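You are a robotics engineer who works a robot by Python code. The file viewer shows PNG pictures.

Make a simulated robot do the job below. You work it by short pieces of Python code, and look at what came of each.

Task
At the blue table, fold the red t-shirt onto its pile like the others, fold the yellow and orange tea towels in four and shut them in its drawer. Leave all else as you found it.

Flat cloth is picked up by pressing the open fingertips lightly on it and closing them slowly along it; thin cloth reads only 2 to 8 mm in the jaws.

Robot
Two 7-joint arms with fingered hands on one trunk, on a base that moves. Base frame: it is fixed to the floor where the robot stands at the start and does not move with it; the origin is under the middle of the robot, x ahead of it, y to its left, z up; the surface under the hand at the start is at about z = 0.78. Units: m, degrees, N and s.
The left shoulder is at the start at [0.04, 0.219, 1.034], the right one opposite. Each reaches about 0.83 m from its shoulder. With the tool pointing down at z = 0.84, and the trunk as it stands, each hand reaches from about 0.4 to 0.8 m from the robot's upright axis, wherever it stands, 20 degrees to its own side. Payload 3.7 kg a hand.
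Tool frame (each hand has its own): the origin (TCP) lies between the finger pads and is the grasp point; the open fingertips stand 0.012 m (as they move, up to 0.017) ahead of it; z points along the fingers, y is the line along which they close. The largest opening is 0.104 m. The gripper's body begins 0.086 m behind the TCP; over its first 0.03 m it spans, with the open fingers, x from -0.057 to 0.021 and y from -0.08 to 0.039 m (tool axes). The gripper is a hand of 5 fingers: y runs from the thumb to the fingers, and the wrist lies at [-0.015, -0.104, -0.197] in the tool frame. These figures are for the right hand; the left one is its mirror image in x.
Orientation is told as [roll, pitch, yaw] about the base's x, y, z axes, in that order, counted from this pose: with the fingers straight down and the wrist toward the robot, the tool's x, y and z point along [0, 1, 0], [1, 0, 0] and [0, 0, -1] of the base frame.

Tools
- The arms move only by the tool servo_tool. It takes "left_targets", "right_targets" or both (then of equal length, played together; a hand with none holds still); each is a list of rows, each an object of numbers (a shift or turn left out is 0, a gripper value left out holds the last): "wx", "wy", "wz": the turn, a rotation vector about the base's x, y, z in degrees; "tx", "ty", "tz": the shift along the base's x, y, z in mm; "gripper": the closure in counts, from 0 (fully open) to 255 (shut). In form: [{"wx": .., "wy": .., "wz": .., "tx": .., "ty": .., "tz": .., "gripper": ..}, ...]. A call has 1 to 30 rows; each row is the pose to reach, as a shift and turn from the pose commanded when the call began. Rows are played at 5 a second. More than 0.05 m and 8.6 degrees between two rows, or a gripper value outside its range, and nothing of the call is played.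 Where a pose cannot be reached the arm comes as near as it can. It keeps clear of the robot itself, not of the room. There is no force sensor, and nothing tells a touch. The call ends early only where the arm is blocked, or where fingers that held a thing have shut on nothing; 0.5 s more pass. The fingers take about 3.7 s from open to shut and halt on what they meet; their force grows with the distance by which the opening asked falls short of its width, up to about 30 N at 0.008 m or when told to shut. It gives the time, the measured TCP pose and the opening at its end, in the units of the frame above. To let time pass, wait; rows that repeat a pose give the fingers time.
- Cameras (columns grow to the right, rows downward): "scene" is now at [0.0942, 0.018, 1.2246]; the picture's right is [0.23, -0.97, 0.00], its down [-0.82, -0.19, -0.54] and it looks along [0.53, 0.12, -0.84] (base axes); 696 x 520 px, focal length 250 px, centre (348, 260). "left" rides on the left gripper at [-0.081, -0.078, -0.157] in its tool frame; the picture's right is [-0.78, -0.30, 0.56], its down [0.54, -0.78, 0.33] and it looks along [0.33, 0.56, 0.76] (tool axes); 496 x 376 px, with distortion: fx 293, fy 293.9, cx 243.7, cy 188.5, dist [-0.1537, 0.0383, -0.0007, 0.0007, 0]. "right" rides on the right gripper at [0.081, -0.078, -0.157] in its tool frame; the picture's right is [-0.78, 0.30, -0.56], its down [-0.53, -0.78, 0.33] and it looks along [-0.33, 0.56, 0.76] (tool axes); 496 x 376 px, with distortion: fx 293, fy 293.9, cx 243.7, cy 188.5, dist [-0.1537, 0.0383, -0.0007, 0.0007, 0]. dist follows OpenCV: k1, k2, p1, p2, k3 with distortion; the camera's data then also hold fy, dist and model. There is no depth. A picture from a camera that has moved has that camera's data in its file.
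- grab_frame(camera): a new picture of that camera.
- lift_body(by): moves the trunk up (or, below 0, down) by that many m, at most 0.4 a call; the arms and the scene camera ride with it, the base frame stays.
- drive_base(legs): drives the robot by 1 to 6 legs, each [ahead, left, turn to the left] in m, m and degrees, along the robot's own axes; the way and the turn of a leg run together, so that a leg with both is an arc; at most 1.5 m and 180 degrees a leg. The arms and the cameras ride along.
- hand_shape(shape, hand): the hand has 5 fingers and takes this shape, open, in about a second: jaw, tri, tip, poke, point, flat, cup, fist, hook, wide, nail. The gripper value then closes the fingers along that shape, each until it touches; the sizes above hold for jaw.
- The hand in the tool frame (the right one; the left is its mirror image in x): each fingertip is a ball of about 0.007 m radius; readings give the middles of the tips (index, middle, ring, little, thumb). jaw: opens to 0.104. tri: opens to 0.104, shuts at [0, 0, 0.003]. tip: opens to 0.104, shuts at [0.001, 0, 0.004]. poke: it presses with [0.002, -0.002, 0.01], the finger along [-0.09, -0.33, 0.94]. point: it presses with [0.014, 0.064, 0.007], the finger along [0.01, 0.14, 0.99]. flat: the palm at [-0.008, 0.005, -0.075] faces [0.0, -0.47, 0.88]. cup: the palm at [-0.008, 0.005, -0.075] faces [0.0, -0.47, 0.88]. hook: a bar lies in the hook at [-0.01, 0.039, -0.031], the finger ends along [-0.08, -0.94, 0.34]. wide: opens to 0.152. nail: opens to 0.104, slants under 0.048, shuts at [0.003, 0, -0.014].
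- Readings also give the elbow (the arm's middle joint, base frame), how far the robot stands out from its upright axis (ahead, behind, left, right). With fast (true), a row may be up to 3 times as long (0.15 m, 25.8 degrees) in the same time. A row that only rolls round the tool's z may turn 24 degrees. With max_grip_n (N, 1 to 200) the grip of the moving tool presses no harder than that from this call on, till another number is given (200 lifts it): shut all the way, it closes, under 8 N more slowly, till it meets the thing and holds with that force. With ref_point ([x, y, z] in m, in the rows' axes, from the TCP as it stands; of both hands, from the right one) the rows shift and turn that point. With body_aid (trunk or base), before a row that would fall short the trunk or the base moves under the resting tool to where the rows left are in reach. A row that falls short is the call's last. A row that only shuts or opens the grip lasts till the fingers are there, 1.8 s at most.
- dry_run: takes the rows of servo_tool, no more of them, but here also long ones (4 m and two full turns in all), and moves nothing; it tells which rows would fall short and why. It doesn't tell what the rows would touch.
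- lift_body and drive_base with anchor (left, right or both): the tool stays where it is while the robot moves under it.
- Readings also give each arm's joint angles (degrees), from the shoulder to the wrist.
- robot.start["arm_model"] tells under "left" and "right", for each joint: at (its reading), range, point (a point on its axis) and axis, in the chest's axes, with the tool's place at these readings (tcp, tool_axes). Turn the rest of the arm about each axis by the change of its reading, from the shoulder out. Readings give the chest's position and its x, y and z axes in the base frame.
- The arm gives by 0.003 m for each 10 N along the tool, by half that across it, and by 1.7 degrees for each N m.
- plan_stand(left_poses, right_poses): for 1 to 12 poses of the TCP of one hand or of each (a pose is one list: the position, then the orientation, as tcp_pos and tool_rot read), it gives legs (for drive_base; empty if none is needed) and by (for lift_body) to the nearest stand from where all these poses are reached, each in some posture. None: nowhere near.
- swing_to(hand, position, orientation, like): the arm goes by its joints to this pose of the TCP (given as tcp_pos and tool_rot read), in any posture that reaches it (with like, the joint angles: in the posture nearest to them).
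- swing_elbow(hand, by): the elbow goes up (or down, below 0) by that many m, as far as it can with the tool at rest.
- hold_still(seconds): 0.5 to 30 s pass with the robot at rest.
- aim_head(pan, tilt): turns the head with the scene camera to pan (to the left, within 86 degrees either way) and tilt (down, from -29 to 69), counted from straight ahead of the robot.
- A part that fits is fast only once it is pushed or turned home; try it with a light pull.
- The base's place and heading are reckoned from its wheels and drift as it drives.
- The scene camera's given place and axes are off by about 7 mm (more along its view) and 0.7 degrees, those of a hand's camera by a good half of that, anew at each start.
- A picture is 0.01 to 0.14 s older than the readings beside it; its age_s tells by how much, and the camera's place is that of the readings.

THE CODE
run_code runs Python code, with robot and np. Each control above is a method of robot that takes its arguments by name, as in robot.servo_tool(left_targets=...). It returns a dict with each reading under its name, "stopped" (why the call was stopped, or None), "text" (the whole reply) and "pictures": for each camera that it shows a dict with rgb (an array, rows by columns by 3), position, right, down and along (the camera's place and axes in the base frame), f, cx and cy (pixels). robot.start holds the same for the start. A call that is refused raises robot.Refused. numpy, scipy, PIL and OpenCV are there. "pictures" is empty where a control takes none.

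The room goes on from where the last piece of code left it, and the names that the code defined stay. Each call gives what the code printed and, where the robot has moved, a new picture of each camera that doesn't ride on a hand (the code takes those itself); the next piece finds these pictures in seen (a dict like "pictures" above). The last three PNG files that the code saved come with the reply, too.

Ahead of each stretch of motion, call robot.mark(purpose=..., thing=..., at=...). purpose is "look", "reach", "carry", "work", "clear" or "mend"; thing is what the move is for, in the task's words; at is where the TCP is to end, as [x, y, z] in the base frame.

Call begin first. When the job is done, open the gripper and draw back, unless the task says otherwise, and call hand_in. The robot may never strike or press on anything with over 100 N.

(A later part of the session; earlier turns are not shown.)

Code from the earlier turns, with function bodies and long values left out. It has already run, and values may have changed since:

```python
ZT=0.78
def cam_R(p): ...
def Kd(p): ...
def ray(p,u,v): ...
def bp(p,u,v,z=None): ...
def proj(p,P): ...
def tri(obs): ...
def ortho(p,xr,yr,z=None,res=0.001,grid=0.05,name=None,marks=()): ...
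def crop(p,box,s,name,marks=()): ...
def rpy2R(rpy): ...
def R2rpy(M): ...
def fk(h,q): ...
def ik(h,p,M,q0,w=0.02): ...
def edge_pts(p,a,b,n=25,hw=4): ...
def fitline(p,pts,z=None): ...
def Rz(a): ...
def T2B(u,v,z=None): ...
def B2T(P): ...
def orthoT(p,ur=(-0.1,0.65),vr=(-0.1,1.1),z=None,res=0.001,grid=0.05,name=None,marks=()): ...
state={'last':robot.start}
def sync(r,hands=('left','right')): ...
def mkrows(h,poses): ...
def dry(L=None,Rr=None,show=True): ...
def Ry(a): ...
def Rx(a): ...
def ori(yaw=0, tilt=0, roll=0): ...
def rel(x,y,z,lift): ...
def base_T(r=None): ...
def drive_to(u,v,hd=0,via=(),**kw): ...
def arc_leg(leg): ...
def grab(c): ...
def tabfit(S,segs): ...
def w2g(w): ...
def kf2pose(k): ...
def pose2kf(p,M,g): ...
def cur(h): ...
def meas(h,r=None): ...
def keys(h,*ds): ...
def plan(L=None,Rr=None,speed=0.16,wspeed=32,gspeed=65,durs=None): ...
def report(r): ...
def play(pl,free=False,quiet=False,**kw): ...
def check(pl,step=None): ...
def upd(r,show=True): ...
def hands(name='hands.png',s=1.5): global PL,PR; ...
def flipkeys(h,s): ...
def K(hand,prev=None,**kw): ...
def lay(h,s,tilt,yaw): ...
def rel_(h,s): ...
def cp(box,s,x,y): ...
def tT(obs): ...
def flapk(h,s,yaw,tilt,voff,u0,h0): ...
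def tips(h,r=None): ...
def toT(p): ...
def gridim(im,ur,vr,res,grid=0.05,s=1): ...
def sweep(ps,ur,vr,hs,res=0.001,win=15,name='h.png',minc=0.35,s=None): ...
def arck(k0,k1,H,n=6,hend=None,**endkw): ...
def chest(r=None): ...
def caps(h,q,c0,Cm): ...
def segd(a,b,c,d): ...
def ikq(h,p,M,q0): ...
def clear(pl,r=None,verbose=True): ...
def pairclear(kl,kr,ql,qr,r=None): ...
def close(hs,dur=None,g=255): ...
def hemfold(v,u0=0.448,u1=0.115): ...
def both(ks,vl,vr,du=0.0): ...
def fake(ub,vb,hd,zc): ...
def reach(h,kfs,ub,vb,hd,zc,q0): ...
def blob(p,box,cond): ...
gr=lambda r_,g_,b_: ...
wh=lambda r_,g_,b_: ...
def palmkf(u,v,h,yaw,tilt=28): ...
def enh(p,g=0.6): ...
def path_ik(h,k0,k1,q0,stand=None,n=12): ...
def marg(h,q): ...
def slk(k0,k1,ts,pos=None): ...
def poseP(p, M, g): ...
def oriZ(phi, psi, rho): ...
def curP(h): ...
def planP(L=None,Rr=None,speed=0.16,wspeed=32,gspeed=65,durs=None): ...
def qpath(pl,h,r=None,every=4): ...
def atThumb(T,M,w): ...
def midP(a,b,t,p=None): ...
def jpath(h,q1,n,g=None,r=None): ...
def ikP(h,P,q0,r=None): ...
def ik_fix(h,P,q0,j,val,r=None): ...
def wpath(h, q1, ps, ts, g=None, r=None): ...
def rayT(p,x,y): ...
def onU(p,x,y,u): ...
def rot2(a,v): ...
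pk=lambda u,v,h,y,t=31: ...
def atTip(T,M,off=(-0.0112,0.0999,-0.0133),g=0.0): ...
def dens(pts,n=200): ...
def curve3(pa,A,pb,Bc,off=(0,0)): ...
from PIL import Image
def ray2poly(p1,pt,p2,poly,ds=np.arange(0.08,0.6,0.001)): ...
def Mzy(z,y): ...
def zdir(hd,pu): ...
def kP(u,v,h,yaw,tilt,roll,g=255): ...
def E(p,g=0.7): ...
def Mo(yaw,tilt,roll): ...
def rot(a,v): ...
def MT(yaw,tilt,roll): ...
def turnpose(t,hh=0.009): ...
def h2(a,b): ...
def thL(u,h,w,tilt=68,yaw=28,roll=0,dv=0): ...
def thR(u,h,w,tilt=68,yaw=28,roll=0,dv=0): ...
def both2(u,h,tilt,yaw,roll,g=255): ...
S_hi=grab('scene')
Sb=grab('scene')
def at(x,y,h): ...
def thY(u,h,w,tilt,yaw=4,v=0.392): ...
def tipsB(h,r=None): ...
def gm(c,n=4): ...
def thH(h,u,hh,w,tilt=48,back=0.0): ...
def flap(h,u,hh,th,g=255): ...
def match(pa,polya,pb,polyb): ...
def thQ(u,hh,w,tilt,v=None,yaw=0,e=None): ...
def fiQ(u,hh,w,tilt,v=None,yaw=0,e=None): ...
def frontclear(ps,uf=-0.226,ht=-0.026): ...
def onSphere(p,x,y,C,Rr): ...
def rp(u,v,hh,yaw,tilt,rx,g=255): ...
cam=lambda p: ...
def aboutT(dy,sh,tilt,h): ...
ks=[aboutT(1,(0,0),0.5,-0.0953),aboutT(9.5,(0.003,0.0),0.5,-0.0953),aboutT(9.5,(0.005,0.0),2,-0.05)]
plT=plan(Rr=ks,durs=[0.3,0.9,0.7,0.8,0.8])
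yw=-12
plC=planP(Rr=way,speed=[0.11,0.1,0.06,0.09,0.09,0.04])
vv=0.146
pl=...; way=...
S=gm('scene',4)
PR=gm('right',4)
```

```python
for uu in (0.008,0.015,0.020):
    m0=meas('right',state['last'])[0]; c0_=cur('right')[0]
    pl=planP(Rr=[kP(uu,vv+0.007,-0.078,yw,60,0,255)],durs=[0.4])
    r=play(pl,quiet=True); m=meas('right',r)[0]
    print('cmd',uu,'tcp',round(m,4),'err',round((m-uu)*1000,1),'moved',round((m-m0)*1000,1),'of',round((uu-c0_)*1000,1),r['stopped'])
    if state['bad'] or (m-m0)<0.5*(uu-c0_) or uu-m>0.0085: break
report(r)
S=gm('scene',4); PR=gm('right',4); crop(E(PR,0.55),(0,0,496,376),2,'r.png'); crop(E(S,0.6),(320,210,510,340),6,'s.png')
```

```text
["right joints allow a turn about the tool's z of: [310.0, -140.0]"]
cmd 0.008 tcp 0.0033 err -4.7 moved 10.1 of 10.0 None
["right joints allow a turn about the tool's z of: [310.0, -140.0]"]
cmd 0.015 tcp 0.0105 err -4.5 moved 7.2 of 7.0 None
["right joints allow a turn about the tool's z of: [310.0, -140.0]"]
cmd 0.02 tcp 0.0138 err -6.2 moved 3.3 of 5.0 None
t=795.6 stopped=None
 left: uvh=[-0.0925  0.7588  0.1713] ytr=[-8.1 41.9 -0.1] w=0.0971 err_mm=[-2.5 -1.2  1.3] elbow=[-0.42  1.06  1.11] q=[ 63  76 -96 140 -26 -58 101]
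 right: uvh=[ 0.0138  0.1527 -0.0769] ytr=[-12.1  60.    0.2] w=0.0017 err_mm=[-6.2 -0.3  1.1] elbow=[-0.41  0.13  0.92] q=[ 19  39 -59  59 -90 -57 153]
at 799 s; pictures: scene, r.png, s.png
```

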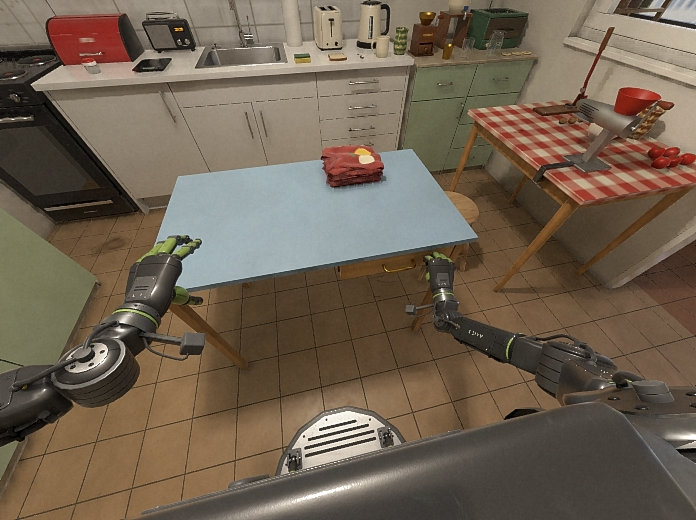

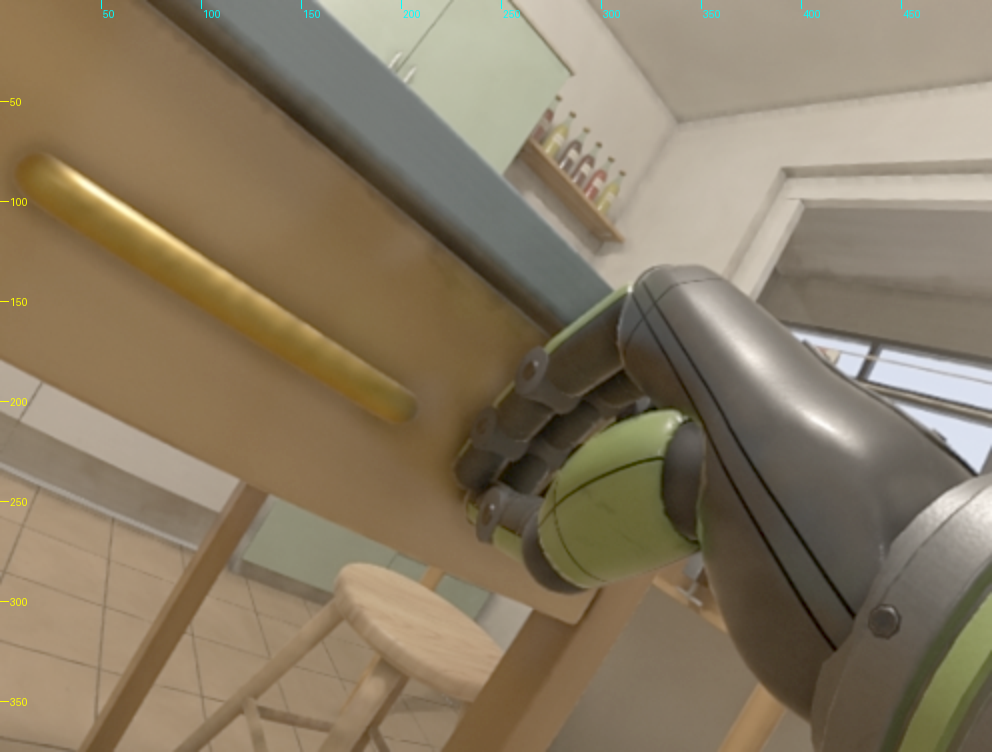

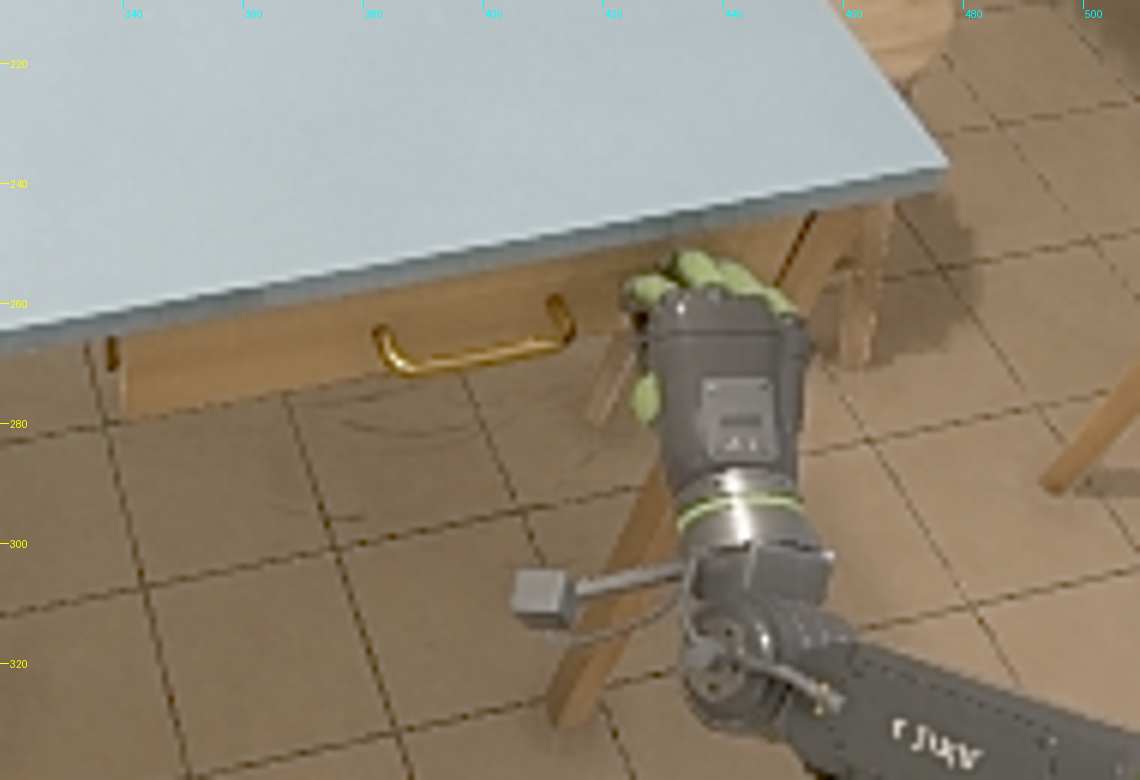

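```python
ims=[]
for nm,p in [('S_hi',S_hi),('Sb',Sb),('now',S)]:
    print(nm,(B2T(p['position'])-[0,0,ZT]).round(3))
    orthoT(E(p,0.6),(-0.08,0.1),(0.02,0.5),ZT-0.075,0.0005,name='tmp.png'); ims.append(np.array(Image.open('tmp.png').convert('RGB')))
Image.fromarray(np.vstack(ims)).save('cmp.png')
```

```text
S_hi [-0.487  0.53   0.642]
Sb [-0.559  0.448  0.648]
now [-0.444  0.518  0.576]
at 799 s; pictures: tmp.png, cmp.png
```

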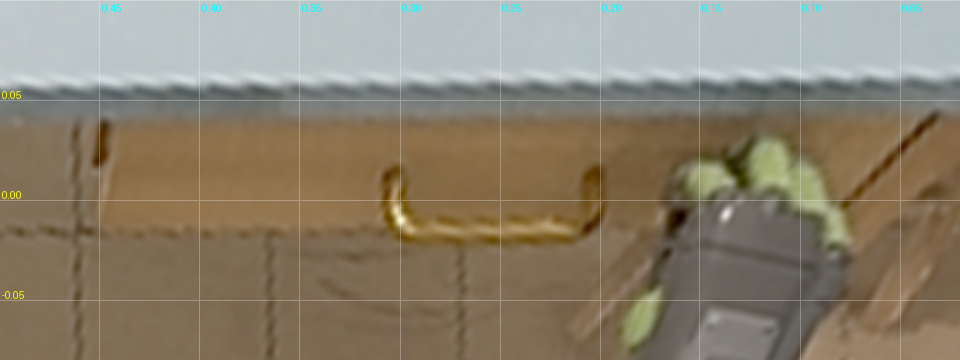

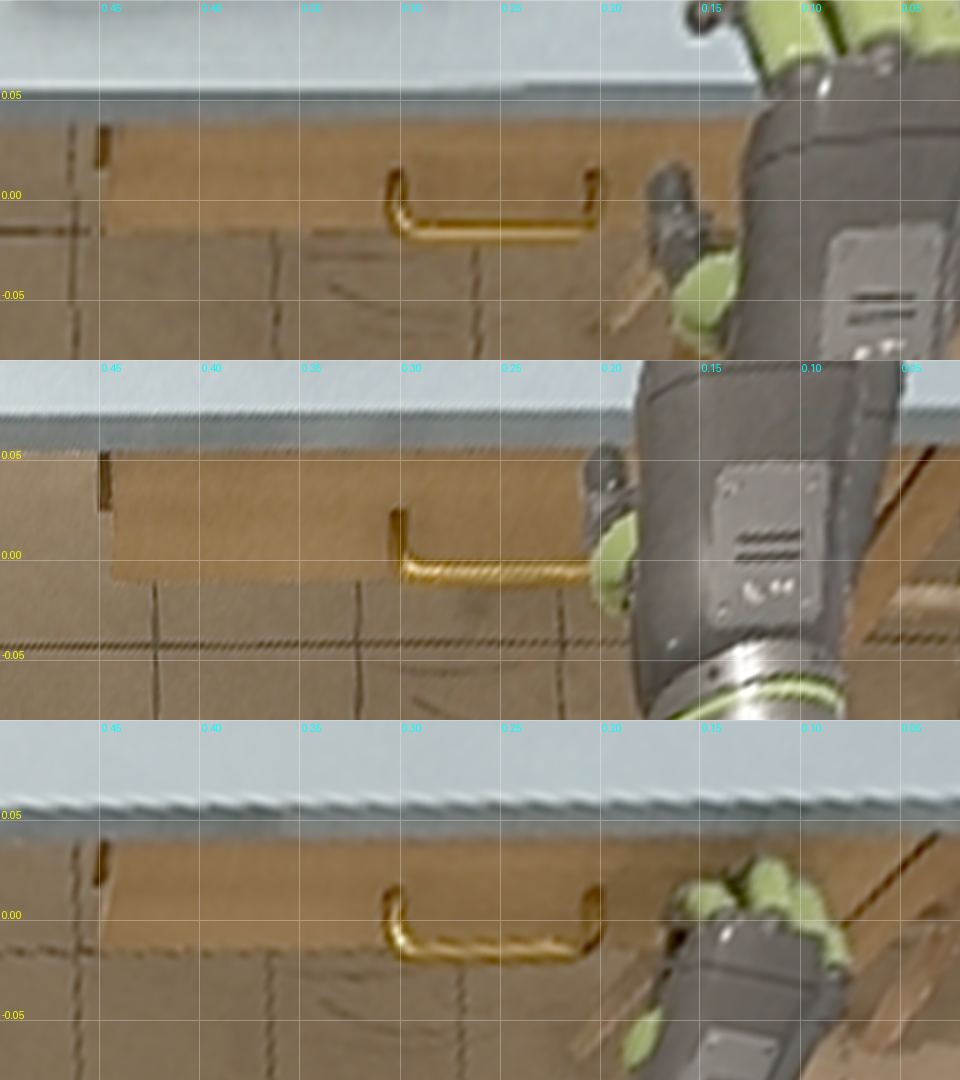

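```python
way=[kP(-0.04,0.15,-0.075,-12,59,0,w2g(0.01)),kP(-0.11,0.147,-0.035,-9,53,0,w2g(0.055)),kP(-0.16,0.15,0.04,-5,45,0,0)]
pl=planP(Rr=way,speed=[0.1,0.13,0.13]); qpath(pl,'right')
if check(pl):
    robot.mark(purpose='clear',thing='drawer',at=list(way[-1][0])); r=play(pl)
S=gm('scene',8); PR=gm('right',6); PL=gm('left',6)
crop(E(S,0.7),(120,120,520,340),3,'s.png')
im=Image.fromarray(np.hstack([E(PL)['rgb'],E(PR)['rgb']])); im.resize((int(im.width*1.6),int(im.height*1.6)),Image.LANCZOS).save('hands.png')
orthoT(E(S,0.6),(-0.08,0.1),(0.02,0.5),ZT-0.075,0.0005,name='o.png')
```

```text
right 3 [  9.  47. -57.  73. -86. -61. 148.] 0.0002 [-0.46  0.1   0.93]
right 7 [  3.  54. -57.  85. -83. -62. 144.] 0.0 [-0.48  0.07  0.96]
right 11 [ -1.  62. -56.  96. -78. -62. 141.] 0.0003 [-0.49  0.04  0.99]
right 15 [ -5.  72. -55. 109. -72. -62. 138.] 0.0 [-0.5   0.02  1.05]
right 19 [ -7.  82. -55. 118. -67. -63. 137.] 0.0002 [-0.5  0.   1.1]
right 20 [ -7.  83. -55. 119. -66. -63. 137.] 0.0001 [-0.5  0.   1.1]
21 rows (step 1 ): ['every row is in reach']
["right joints allow a turn about the tool's z of: [150.0, -160.0]"]
t=806.3 stopped=None
 left: uvh=[-0.091   0.7585  0.1706] ytr=[-8.1 41.8 -0.1] w=0.0971 err_mm=[-1.  -1.5  0.6] elbow=[-0.42  1.06  1.11] q=[ 63  76 -96 140 -26 -58 101]
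 right: uvh=[-0.1604  0.1514  0.0395] ytr=[-4.9 45.1  0. ] w=0.0977 err_mm=[-0.4  1.4 -0.5] elbow=[-0.5  0.   1.1] q=[ -9  83 -54 120 -67 -63 137]
at 815 s; pictures: scene, s.png, hands.png, o.png
```

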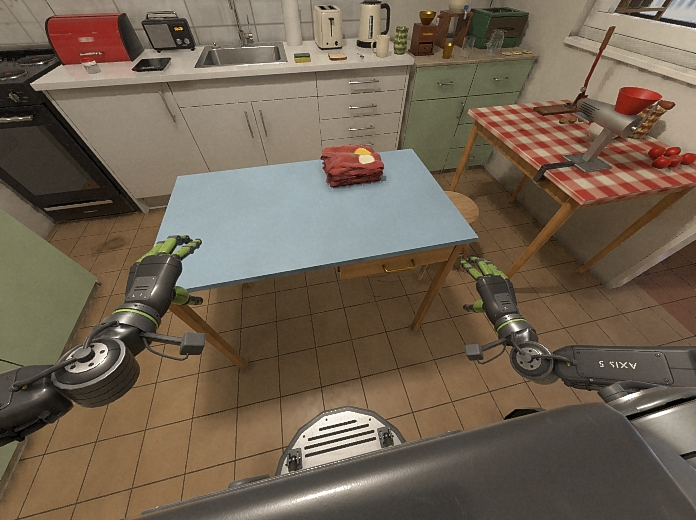

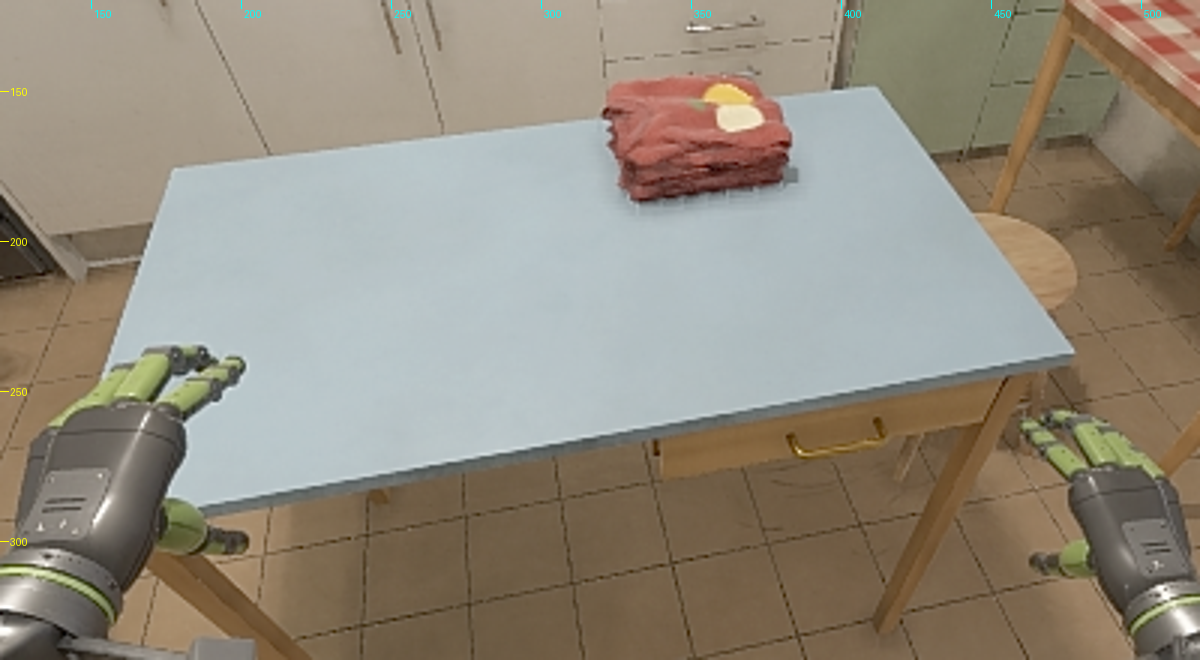

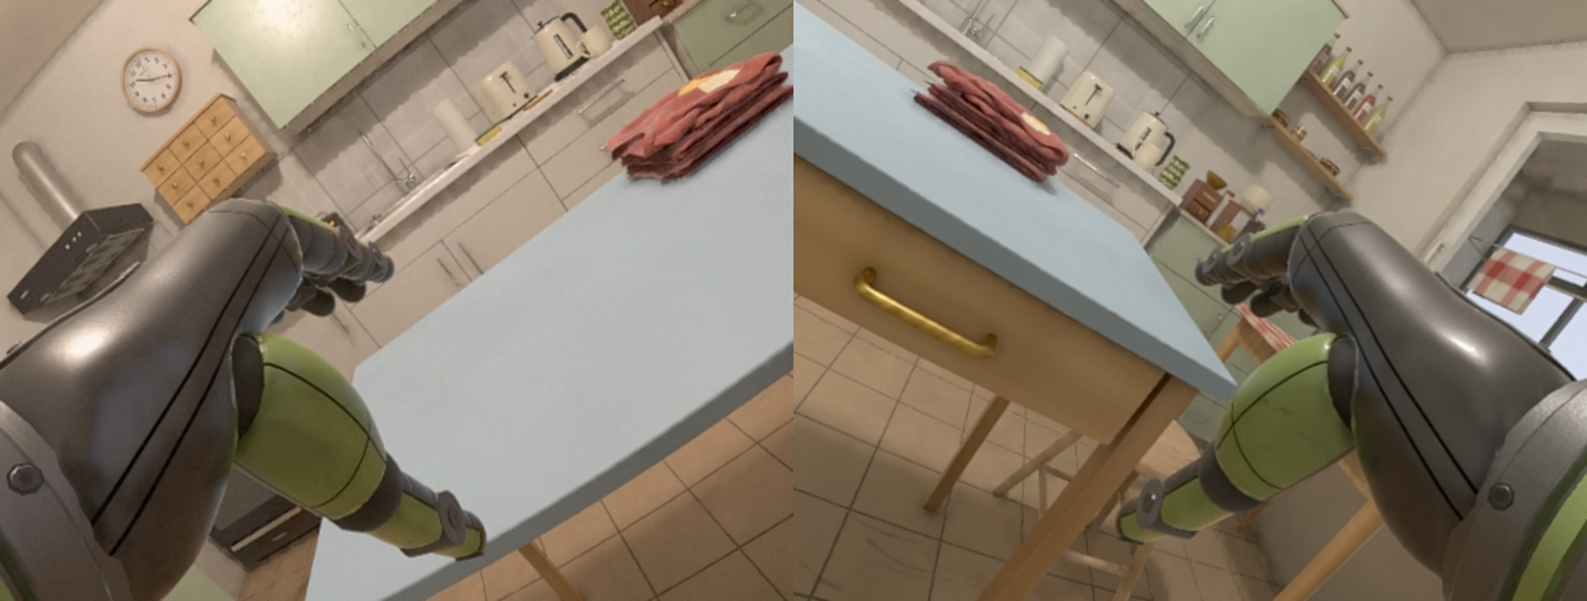

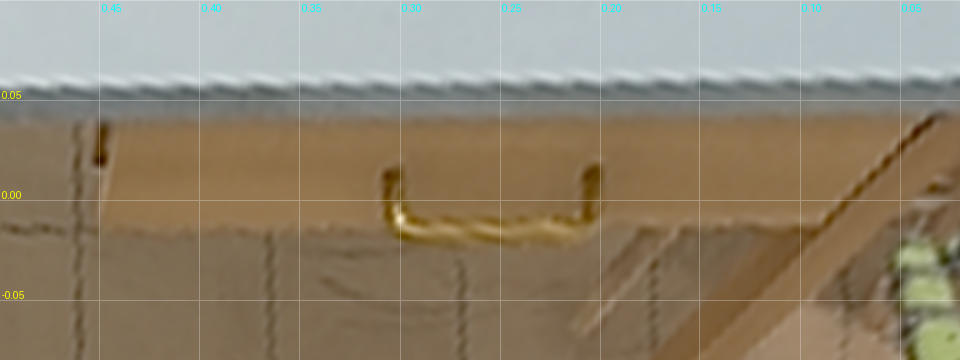

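Request:
hand_in()

```text
Handed in.
```

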